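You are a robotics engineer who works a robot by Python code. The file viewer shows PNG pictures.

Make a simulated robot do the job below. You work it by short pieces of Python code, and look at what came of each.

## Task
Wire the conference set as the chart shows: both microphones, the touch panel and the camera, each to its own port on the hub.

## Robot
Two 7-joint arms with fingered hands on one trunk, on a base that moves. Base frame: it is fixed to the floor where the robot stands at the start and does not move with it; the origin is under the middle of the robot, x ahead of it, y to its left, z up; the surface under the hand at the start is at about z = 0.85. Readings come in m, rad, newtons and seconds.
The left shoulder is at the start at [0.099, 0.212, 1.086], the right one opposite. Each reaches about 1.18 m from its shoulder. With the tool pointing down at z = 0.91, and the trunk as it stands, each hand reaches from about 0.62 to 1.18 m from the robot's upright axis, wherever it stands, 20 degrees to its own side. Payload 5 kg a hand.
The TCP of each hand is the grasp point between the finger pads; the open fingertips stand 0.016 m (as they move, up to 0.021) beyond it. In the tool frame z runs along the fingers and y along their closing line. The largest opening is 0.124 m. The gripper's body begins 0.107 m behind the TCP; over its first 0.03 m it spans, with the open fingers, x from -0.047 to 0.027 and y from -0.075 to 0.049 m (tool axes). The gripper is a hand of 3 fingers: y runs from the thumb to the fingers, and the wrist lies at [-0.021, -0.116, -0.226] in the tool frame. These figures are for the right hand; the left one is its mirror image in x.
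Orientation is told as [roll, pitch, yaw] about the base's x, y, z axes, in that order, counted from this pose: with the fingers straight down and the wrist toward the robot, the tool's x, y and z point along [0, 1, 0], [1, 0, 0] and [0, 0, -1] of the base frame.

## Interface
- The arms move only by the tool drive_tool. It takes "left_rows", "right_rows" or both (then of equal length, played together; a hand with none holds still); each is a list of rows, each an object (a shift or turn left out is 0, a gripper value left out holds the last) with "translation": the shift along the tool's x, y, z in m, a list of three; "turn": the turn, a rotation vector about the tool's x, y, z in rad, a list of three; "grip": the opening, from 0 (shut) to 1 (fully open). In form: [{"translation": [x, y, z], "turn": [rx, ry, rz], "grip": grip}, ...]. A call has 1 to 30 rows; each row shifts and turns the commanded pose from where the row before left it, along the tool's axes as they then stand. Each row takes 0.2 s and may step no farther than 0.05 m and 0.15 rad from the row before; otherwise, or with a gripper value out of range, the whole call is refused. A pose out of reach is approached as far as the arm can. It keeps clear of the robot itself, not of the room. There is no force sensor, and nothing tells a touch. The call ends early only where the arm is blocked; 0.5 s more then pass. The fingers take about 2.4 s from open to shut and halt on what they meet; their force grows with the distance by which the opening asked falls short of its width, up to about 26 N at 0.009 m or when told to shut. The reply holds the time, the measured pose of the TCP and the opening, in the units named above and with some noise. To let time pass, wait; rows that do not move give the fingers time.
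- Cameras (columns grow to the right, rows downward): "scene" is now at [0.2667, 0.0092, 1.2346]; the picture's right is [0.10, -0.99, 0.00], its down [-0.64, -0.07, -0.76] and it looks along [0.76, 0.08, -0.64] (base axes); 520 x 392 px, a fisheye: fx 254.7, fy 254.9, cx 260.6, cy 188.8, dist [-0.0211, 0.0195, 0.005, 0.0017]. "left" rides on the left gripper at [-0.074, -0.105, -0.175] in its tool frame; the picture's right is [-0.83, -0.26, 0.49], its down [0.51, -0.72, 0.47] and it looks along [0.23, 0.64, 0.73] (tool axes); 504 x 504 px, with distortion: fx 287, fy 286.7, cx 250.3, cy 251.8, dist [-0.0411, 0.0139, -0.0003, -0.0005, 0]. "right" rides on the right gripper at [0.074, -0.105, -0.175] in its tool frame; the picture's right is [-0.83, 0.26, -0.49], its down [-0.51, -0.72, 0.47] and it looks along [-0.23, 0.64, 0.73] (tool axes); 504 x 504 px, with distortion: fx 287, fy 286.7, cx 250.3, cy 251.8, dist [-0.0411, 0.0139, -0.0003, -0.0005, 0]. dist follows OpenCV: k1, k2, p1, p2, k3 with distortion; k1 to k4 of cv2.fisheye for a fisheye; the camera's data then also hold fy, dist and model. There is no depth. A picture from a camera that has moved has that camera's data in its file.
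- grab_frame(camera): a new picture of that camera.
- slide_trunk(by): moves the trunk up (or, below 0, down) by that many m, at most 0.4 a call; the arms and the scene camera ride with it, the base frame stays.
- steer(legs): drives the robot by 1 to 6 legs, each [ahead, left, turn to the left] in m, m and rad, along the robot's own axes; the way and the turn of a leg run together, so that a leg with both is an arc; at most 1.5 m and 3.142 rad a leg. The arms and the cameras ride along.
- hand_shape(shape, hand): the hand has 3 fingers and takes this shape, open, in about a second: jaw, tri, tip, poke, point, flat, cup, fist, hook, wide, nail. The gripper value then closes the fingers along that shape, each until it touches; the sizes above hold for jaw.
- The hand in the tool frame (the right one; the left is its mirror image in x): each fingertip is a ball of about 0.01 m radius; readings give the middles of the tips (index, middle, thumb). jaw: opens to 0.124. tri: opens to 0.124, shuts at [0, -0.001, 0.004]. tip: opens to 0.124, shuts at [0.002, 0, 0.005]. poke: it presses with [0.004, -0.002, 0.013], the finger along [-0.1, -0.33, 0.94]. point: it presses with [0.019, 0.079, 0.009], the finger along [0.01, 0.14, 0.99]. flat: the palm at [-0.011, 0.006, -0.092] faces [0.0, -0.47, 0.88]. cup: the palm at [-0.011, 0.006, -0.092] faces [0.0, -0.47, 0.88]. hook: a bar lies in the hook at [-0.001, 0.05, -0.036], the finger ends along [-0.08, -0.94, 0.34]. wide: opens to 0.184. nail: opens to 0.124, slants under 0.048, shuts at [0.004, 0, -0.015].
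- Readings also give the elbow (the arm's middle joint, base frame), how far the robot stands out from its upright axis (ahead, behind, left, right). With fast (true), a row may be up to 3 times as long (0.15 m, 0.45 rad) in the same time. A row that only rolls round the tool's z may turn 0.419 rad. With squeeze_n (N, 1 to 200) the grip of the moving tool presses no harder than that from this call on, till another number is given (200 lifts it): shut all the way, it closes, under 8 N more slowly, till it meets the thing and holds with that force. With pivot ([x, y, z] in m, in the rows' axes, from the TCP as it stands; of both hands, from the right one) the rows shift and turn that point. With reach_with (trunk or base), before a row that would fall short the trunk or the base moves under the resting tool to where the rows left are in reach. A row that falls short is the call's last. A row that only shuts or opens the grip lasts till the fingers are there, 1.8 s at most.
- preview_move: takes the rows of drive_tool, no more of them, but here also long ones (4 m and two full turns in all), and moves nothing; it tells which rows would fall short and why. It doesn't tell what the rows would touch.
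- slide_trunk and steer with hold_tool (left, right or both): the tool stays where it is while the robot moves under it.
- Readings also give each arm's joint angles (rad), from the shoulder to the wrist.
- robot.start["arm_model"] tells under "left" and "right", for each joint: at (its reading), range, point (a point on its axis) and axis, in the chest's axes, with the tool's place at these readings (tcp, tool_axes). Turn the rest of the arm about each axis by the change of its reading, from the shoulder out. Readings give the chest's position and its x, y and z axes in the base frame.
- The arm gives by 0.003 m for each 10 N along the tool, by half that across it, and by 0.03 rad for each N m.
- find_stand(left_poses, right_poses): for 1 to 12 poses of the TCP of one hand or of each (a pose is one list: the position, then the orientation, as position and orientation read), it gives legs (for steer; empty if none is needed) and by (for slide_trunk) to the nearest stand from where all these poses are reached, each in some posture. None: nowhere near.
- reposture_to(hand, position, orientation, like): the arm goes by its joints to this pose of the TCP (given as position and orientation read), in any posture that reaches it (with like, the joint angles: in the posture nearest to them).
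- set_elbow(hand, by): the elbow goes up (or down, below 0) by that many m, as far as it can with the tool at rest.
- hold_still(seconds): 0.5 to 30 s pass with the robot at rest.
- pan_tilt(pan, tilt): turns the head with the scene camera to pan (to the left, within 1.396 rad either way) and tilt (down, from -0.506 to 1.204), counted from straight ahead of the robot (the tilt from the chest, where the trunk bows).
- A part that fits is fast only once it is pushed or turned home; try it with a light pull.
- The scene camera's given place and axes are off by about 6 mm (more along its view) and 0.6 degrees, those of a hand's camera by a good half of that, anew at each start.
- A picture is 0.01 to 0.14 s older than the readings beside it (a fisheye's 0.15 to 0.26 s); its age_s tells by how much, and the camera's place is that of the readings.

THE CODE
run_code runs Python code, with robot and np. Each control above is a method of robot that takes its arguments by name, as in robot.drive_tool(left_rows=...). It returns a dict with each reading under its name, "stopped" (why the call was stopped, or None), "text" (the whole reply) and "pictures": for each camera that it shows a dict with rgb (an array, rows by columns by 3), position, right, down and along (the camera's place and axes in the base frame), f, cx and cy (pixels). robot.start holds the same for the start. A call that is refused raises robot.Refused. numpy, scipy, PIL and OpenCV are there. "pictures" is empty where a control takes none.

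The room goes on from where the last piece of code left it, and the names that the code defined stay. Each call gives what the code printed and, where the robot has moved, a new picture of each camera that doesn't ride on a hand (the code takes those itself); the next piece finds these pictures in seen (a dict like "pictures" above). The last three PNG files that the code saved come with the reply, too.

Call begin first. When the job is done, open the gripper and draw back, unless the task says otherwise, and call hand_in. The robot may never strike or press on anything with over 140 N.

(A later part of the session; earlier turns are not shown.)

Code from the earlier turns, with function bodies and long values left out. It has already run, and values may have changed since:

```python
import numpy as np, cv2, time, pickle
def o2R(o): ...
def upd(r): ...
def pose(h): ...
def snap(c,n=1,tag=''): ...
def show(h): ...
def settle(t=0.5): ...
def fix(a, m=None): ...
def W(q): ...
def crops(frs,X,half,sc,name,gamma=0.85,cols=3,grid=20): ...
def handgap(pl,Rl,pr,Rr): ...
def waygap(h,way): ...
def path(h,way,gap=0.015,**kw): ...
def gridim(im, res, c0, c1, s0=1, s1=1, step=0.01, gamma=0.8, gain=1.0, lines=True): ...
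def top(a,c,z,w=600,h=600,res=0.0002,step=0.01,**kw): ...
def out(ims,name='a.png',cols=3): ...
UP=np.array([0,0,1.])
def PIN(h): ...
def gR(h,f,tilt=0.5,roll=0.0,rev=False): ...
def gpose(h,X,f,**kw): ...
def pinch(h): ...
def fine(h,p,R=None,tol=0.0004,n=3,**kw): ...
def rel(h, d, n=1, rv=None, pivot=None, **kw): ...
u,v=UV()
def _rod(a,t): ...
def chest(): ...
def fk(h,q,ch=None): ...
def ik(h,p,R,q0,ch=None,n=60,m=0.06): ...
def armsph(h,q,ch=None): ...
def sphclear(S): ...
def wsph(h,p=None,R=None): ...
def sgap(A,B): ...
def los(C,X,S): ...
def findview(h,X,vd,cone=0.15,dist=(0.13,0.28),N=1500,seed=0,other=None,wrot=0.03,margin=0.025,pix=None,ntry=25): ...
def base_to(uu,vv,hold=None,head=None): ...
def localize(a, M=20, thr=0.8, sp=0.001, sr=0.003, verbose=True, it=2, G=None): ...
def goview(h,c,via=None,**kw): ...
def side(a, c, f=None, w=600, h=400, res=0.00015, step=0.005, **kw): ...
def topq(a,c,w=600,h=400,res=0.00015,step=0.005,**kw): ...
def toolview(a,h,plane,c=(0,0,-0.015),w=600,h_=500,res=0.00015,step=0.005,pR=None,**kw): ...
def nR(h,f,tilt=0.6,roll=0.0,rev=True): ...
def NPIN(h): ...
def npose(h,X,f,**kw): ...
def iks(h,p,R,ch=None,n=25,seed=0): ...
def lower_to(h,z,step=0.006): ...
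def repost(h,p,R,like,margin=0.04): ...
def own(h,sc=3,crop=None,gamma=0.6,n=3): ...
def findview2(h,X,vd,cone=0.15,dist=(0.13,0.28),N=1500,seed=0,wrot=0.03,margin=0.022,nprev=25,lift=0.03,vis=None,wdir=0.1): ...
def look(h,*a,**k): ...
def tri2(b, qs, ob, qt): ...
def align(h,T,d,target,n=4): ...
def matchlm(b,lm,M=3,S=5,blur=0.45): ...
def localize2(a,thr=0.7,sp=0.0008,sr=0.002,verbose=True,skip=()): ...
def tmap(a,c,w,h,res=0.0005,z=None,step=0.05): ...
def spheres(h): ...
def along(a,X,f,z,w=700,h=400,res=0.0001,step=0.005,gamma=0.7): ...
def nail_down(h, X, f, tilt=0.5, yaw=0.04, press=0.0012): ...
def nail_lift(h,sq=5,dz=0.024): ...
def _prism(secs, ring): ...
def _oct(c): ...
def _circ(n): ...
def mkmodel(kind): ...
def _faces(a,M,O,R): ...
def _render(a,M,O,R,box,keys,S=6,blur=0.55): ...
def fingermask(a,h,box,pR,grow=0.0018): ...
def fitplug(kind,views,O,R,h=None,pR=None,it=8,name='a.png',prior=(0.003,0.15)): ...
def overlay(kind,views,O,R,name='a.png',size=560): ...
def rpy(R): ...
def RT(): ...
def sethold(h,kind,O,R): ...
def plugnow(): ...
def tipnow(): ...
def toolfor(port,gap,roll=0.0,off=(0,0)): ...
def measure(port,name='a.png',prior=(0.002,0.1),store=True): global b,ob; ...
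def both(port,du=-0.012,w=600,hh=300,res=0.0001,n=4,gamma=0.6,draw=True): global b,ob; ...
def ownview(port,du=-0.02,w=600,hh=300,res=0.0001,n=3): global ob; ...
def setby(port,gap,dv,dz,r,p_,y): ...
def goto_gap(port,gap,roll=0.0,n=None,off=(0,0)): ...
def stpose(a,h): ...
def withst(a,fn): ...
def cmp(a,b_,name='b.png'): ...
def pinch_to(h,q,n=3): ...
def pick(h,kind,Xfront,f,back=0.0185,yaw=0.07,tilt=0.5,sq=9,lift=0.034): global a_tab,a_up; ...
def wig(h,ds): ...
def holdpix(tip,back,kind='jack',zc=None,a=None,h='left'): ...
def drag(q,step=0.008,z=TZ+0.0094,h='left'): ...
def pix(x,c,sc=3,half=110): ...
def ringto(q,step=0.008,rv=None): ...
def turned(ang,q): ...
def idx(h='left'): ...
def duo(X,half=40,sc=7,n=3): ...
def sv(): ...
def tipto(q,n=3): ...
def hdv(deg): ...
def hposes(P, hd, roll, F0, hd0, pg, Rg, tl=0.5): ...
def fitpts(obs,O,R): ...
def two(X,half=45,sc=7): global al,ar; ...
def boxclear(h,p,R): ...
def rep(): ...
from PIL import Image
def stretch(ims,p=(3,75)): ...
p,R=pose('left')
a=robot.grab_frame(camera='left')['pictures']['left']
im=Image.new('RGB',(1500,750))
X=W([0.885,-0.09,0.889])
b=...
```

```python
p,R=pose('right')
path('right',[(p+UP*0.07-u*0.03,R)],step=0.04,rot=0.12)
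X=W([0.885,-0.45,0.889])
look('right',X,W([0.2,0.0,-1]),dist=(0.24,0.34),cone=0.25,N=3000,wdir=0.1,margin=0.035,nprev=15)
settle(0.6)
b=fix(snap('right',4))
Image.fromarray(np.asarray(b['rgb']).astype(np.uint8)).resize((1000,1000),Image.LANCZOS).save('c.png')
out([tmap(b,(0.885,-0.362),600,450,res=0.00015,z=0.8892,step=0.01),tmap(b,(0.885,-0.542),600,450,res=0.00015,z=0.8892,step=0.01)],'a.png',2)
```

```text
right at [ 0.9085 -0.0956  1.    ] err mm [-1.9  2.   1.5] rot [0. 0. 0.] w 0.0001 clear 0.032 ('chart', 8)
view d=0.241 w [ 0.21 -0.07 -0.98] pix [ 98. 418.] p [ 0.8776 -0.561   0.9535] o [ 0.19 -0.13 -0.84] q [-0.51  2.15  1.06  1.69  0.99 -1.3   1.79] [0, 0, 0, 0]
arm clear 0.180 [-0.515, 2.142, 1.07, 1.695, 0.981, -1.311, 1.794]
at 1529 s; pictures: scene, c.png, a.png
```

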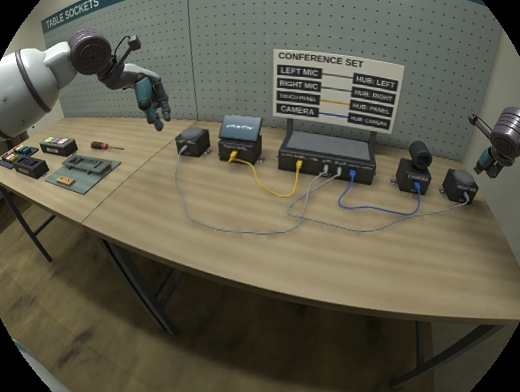

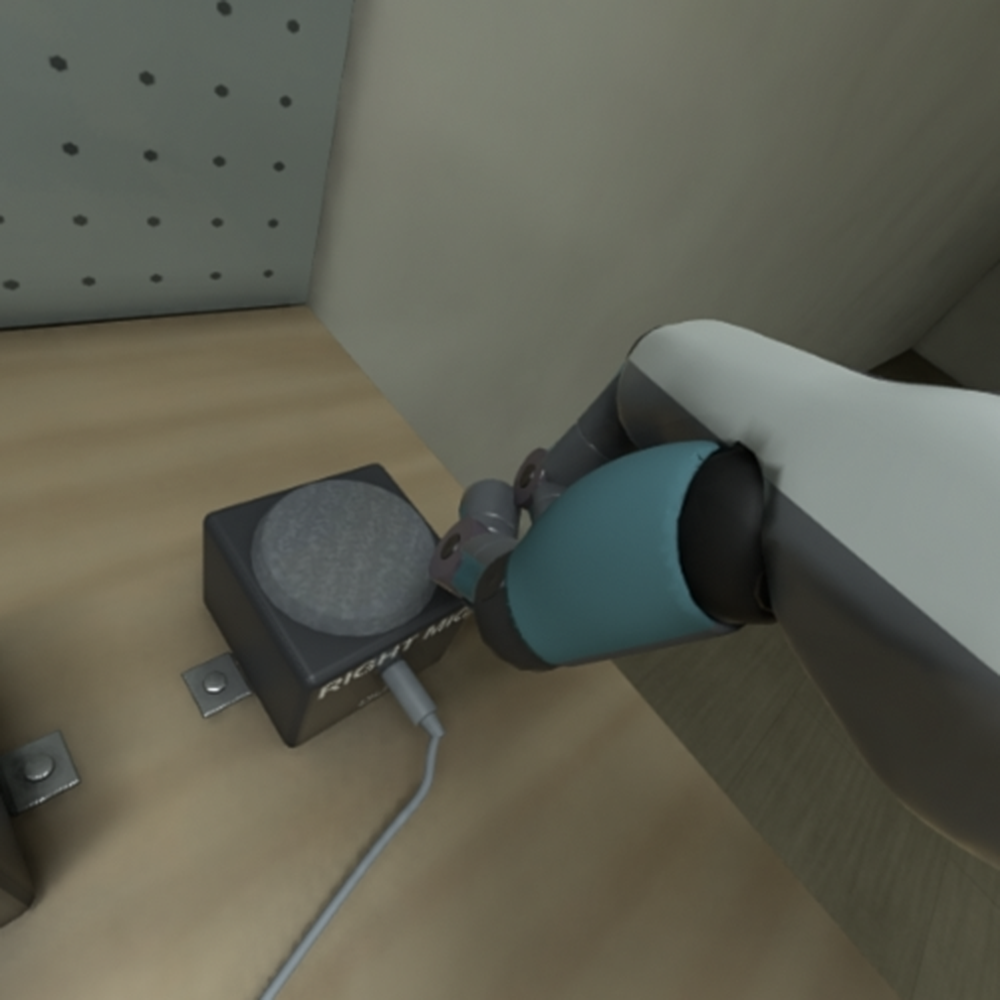

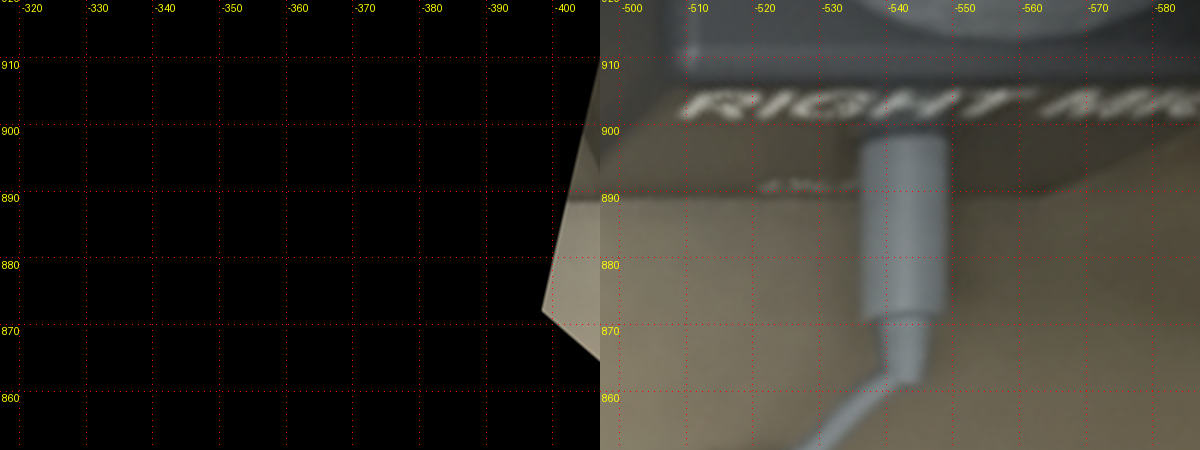

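```python
p,R=pose('right')
path('right',[(p+UP*0.07-u*0.03,R),(p+UP*0.07-u*0.04+v*0.13,R)],step=0.04,rot=0.12)
settle(0.6)
b=fix(snap('right',4))
p,R=pose('left')
path('left',[(W([0.85,0.42,1.04]),o2R([-0.1,-0.05,0.5]))],step=0.04,rot=0.12)
settle(0.6)
a=fix(snap('left',4))
im=Image.new('RGB',(1500,750))
im.paste(Image.fromarray(np.asarray(a['rgb']).astype(np.uint8)).resize((750,750),Image.LANCZOS),(0,0));im.paste(Image.fromarray(np.asarray(b['rgb']).astype(np.uint8)).resize((750,750),Image.LANCZOS),(750,0));im.save('c.png')
out([tmap(a,(0.885,0.379),500,450,res=0.00015,z=0.8892,step=0.01),tmap(a,(0.885,0.199),500,450,res=0.00015,z=0.8892,step=0.01),tmap(b,(0.885,-0.362),500,450,res=0.00015,z=0.8892,step=0.01)],'a.png',3)
```

```text
right at [ 0.8792 -0.3359  1.0243] err mm [ 2.3  0.3 -0.1] rot [ 0.     0.003 -0.   ] w 0.0001 clear 0.057 ('rmic', 2)
left at [0.8004 0.5099 1.0394] err mm [ 1.6 -0.9 -0.6] rot [-0.009  0.008 -0.   ] w 0.0336 clear 0.104 ('lmic', 0)
at 1534 s; pictures: scene, c.png, a.png
```

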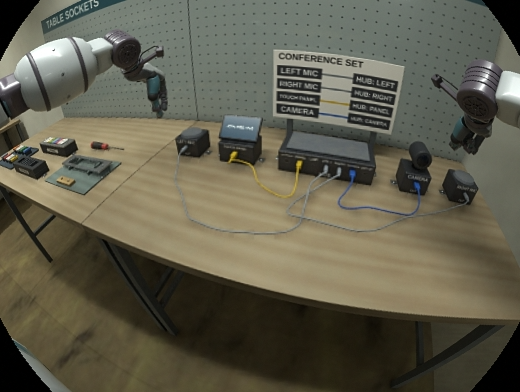

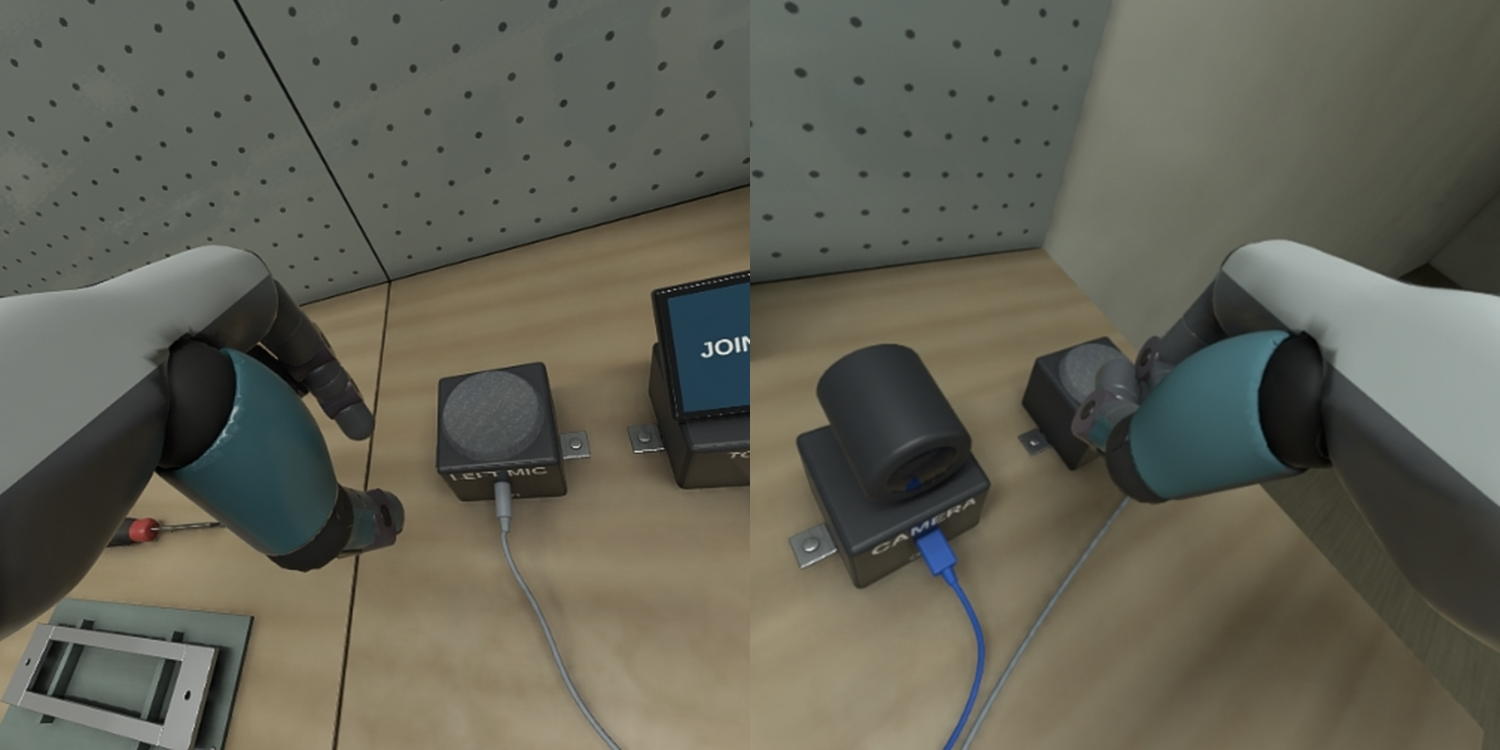

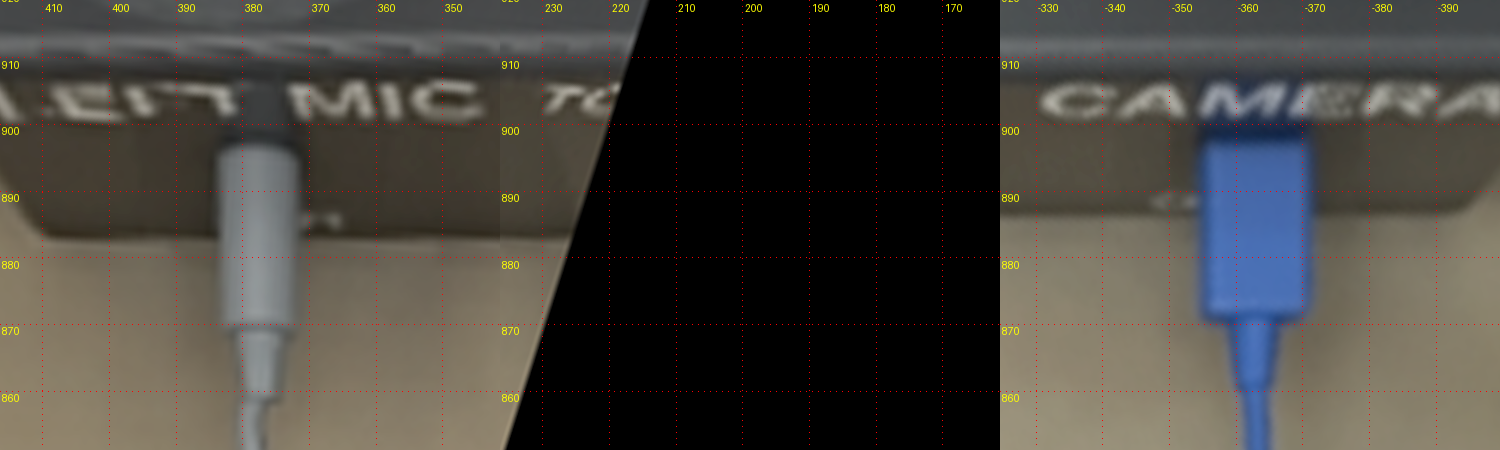

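```python
p,R=pose('right')
path('right',[(W([0.72,-0.52,1.10]),o2R([-0.1,-0.2,-0.4]))],step=0.04,rot=0.12)
path('left',[(W([0.72,0.22,1.05]),o2R([-0.05,0.15,0.45]))],step=0.04,rot=0.12)
settle(0.6)
a=fix(snap('left',4))
Image.fromarray(np.asarray(a['rgb']).astype(np.uint8)).resize((1200,1200),Image.LANCZOS).save('c.png')
```

```text
right at [ 0.7723 -0.439   1.1007] err mm [-0.4 -1.2  0.7] rot [-0.001 -0.003 -0.002] w 0.0001 clear 0.072 ('camera', 2)
left at [0.6908 0.2978 1.0493] err mm [-0.7  0.1 -0.7] rot [ 0.002 -0.006 -0.001] w 0.0336 clear 0.099 ('panel', 3)
at 1538 s; pictures: scene, c.png
```

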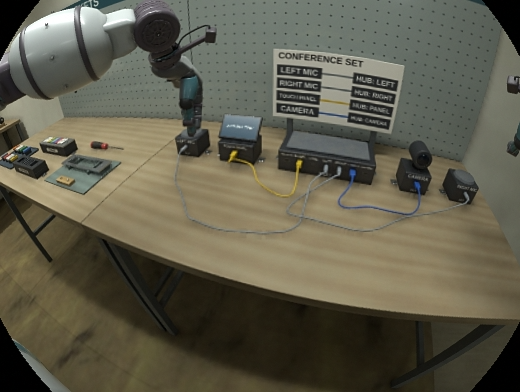

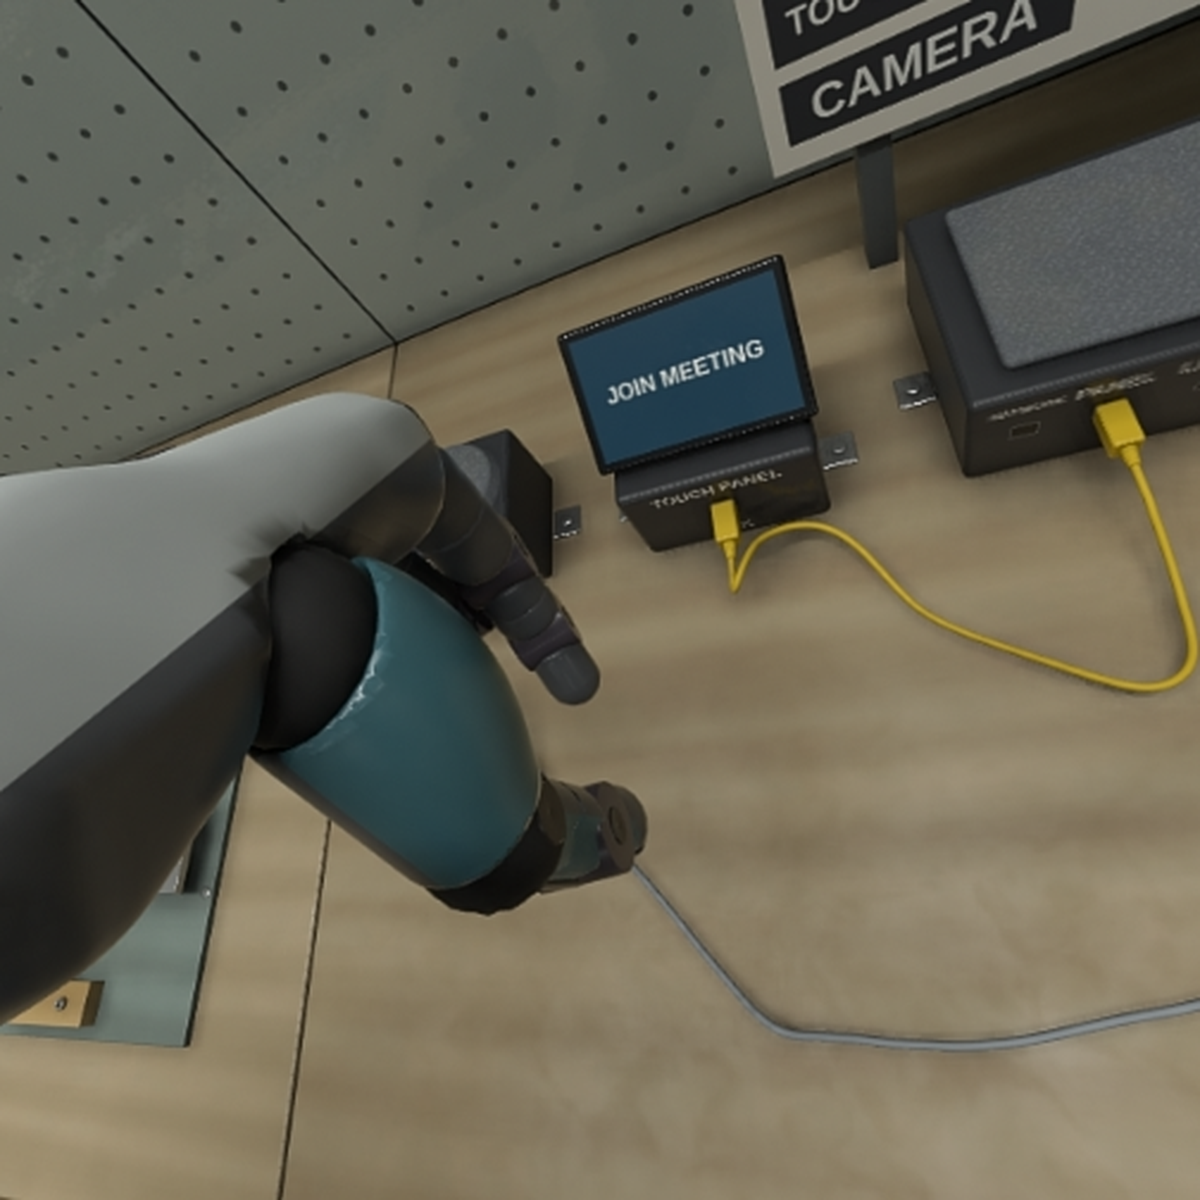

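```python
path('left',[(W([0.66,0.06,1.06]),o2R([-0.05,0.15,0.3]))],step=0.04,rot=0.12)
settle(0.6)
a=fix(snap('left',4))
Image.fromarray(np.asarray(a['rgb']).astype(np.uint8)).resize((1200,1200),Image.LANCZOS).save('c.png')
```

```text
left at [0.6467 0.1314 1.0599] err mm [-2.7 -0.7 -0.1] rot [ 0.008 -0.001  0.004] w 0.0336 clear 0.134 ('panel', 3)
at 1540 s; pictures: scene, c.png
```

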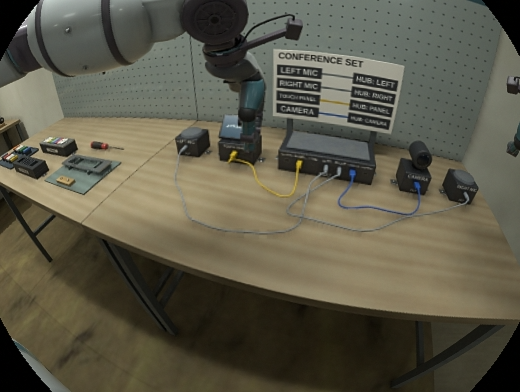

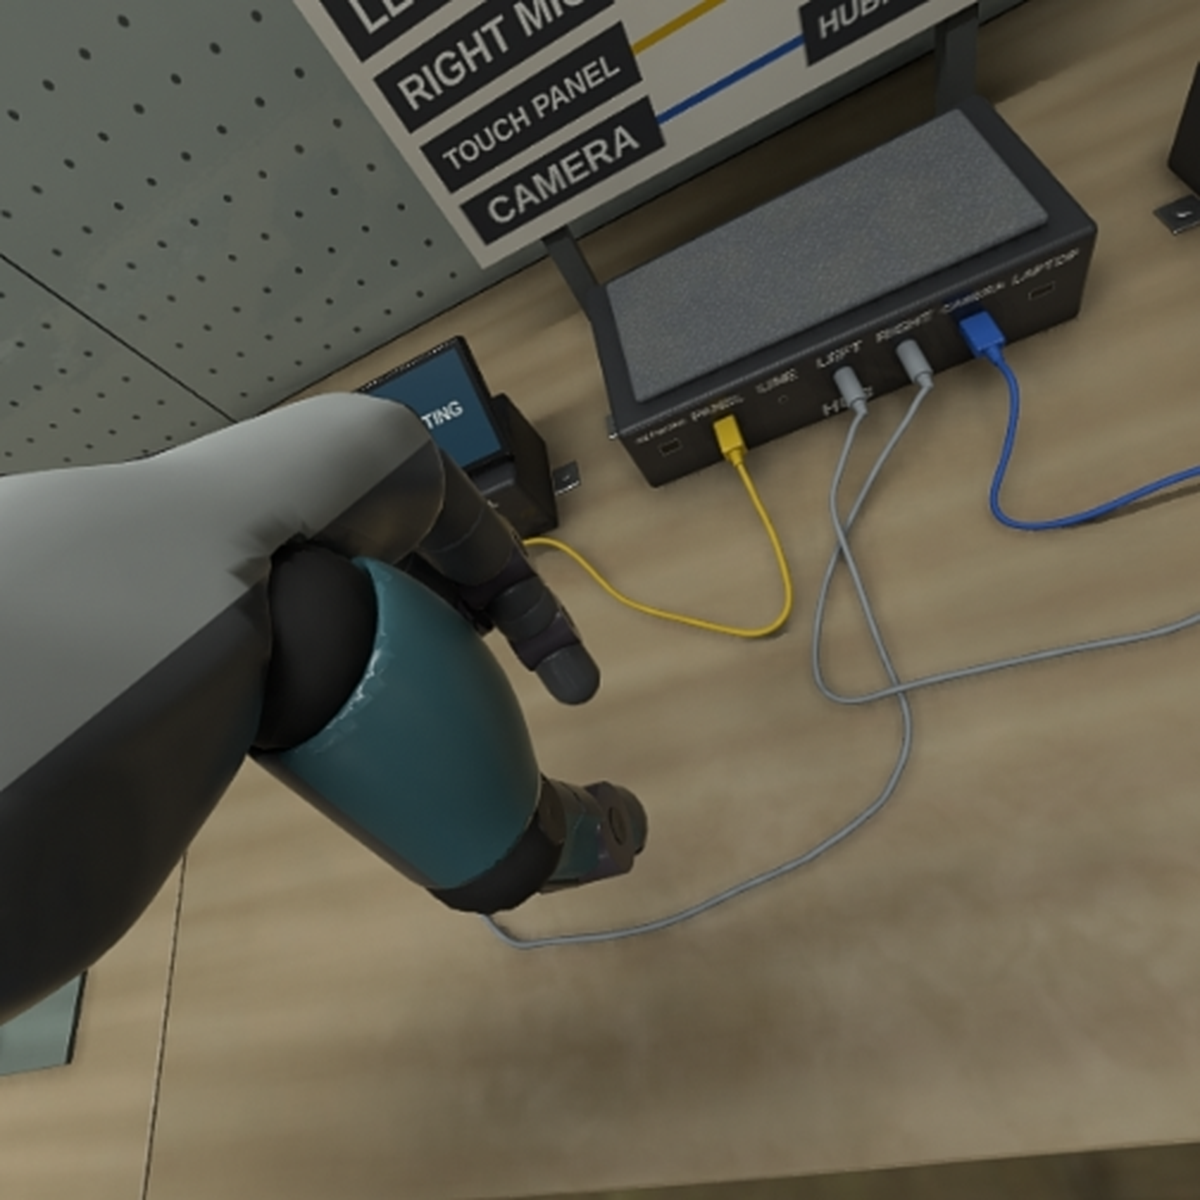

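```python
path('left',[(W([0.62,0.28,1.08]),o2R([-0.1,0.0,0.4]))],step=0.04,rot=0.12)
path('right',[(W([0.64,-0.45,1.10]),o2R([0.0,-0.1,-0.2]))],step=0.04,rot=0.12)
for h in ('left','right'):
    r=robot.hand_shape(shape='jaw',hand=h); upd(r)
r=robot.drive_tool(left_rows=[{'grip':1.0}],right_rows=[{'grip':1.0}]); upd(r)
r=robot.hold_still(seconds=3); upd(r)
show('left');show('right')
s=robot.grab_frame(camera='scene')['pictures']['scene']
Image.fromarray(s['rgb'][30:270,140:520]).resize((1520,960),Image.LANCZOS).save('c.png')
s0=robot.start['pictures']['scene']
Image.fromarray(s0['rgb']).resize((1040,784),Image.LANCZOS).save('s0.png')
```

```text
left at [0.5873 0.3445 1.0791] err mm [ 1.8 -1.9 -0.9] rot [-0.005 -0.001 -0.01 ] w 0.0336 clear 0.192 ('table', 0)
right at [ 0.6859 -0.3772  1.1001] err mm [ 0.4 -0.2  0.1] rot [-0.004 -0.    -0.   ] w 0.0001 clear 0.210 ('camera', 2)
left p [0.5874 0.3454 1.0787] o [-0.102, 0.002, 0.394] w 0.1229 q [-0.12, 1.721, 1.159, 2.201, 1.396, -1.436, 1.086] elb [0.1185, 0.5904, 1.1733] t 1549.2
right p [ 0.686  -0.3753  1.0996] o [-0.001, -0.098, -0.2] w 0.1194 q [-0.133, 1.887, 1.171, 2.239, 1.293, -1.492, 1.246] elb [0.3132, -0.7347, 1.2285] t 1549.2
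at 1549 s; pictures: scene, c.png, s0.png
```

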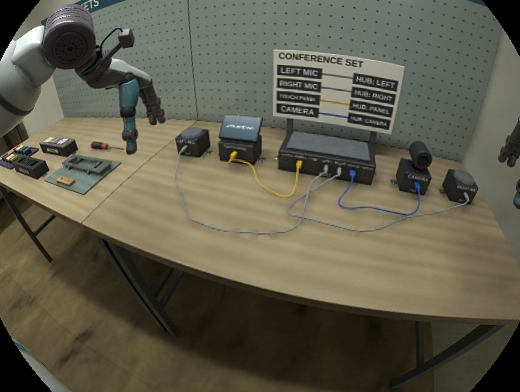

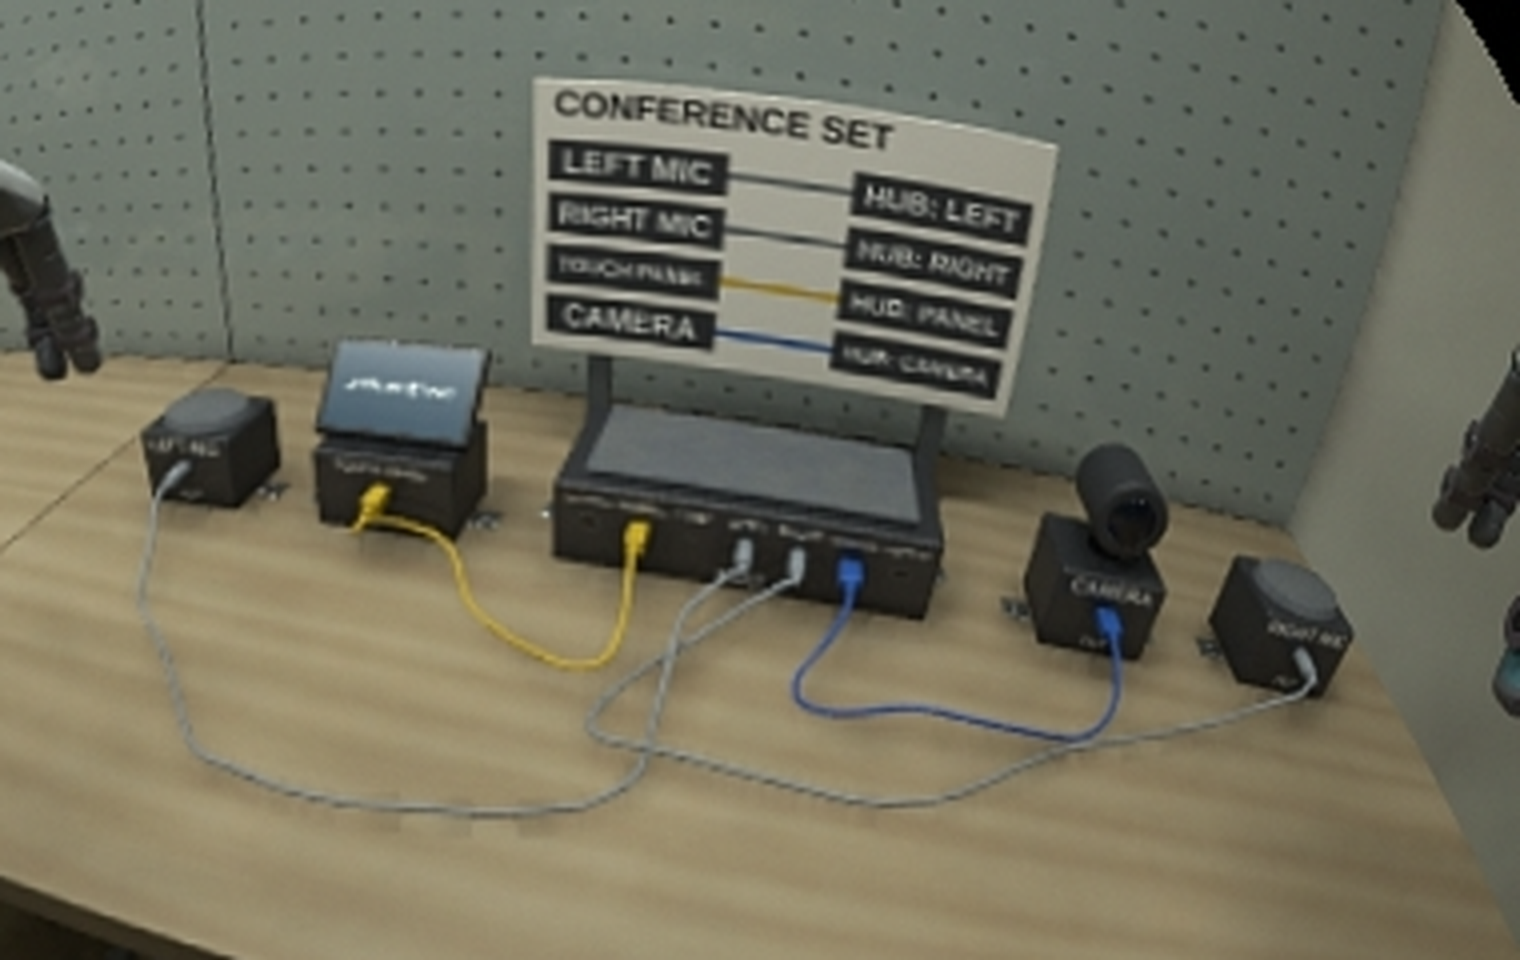

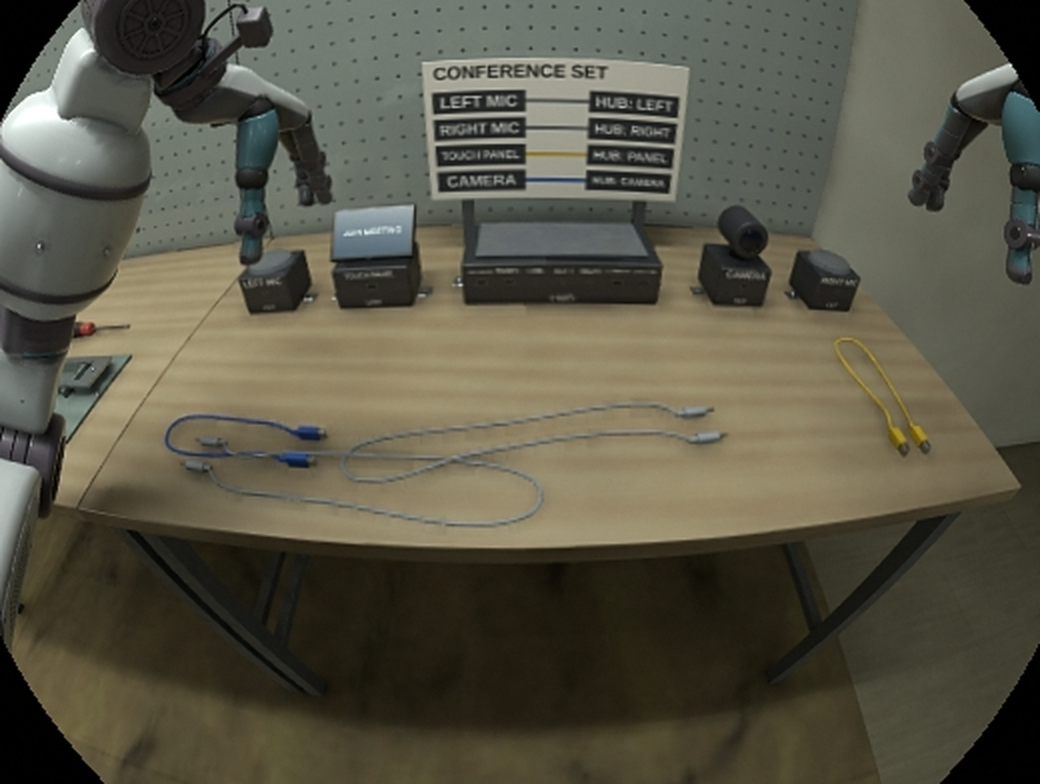

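Request:
hand_in()

```text
Handed in.
```

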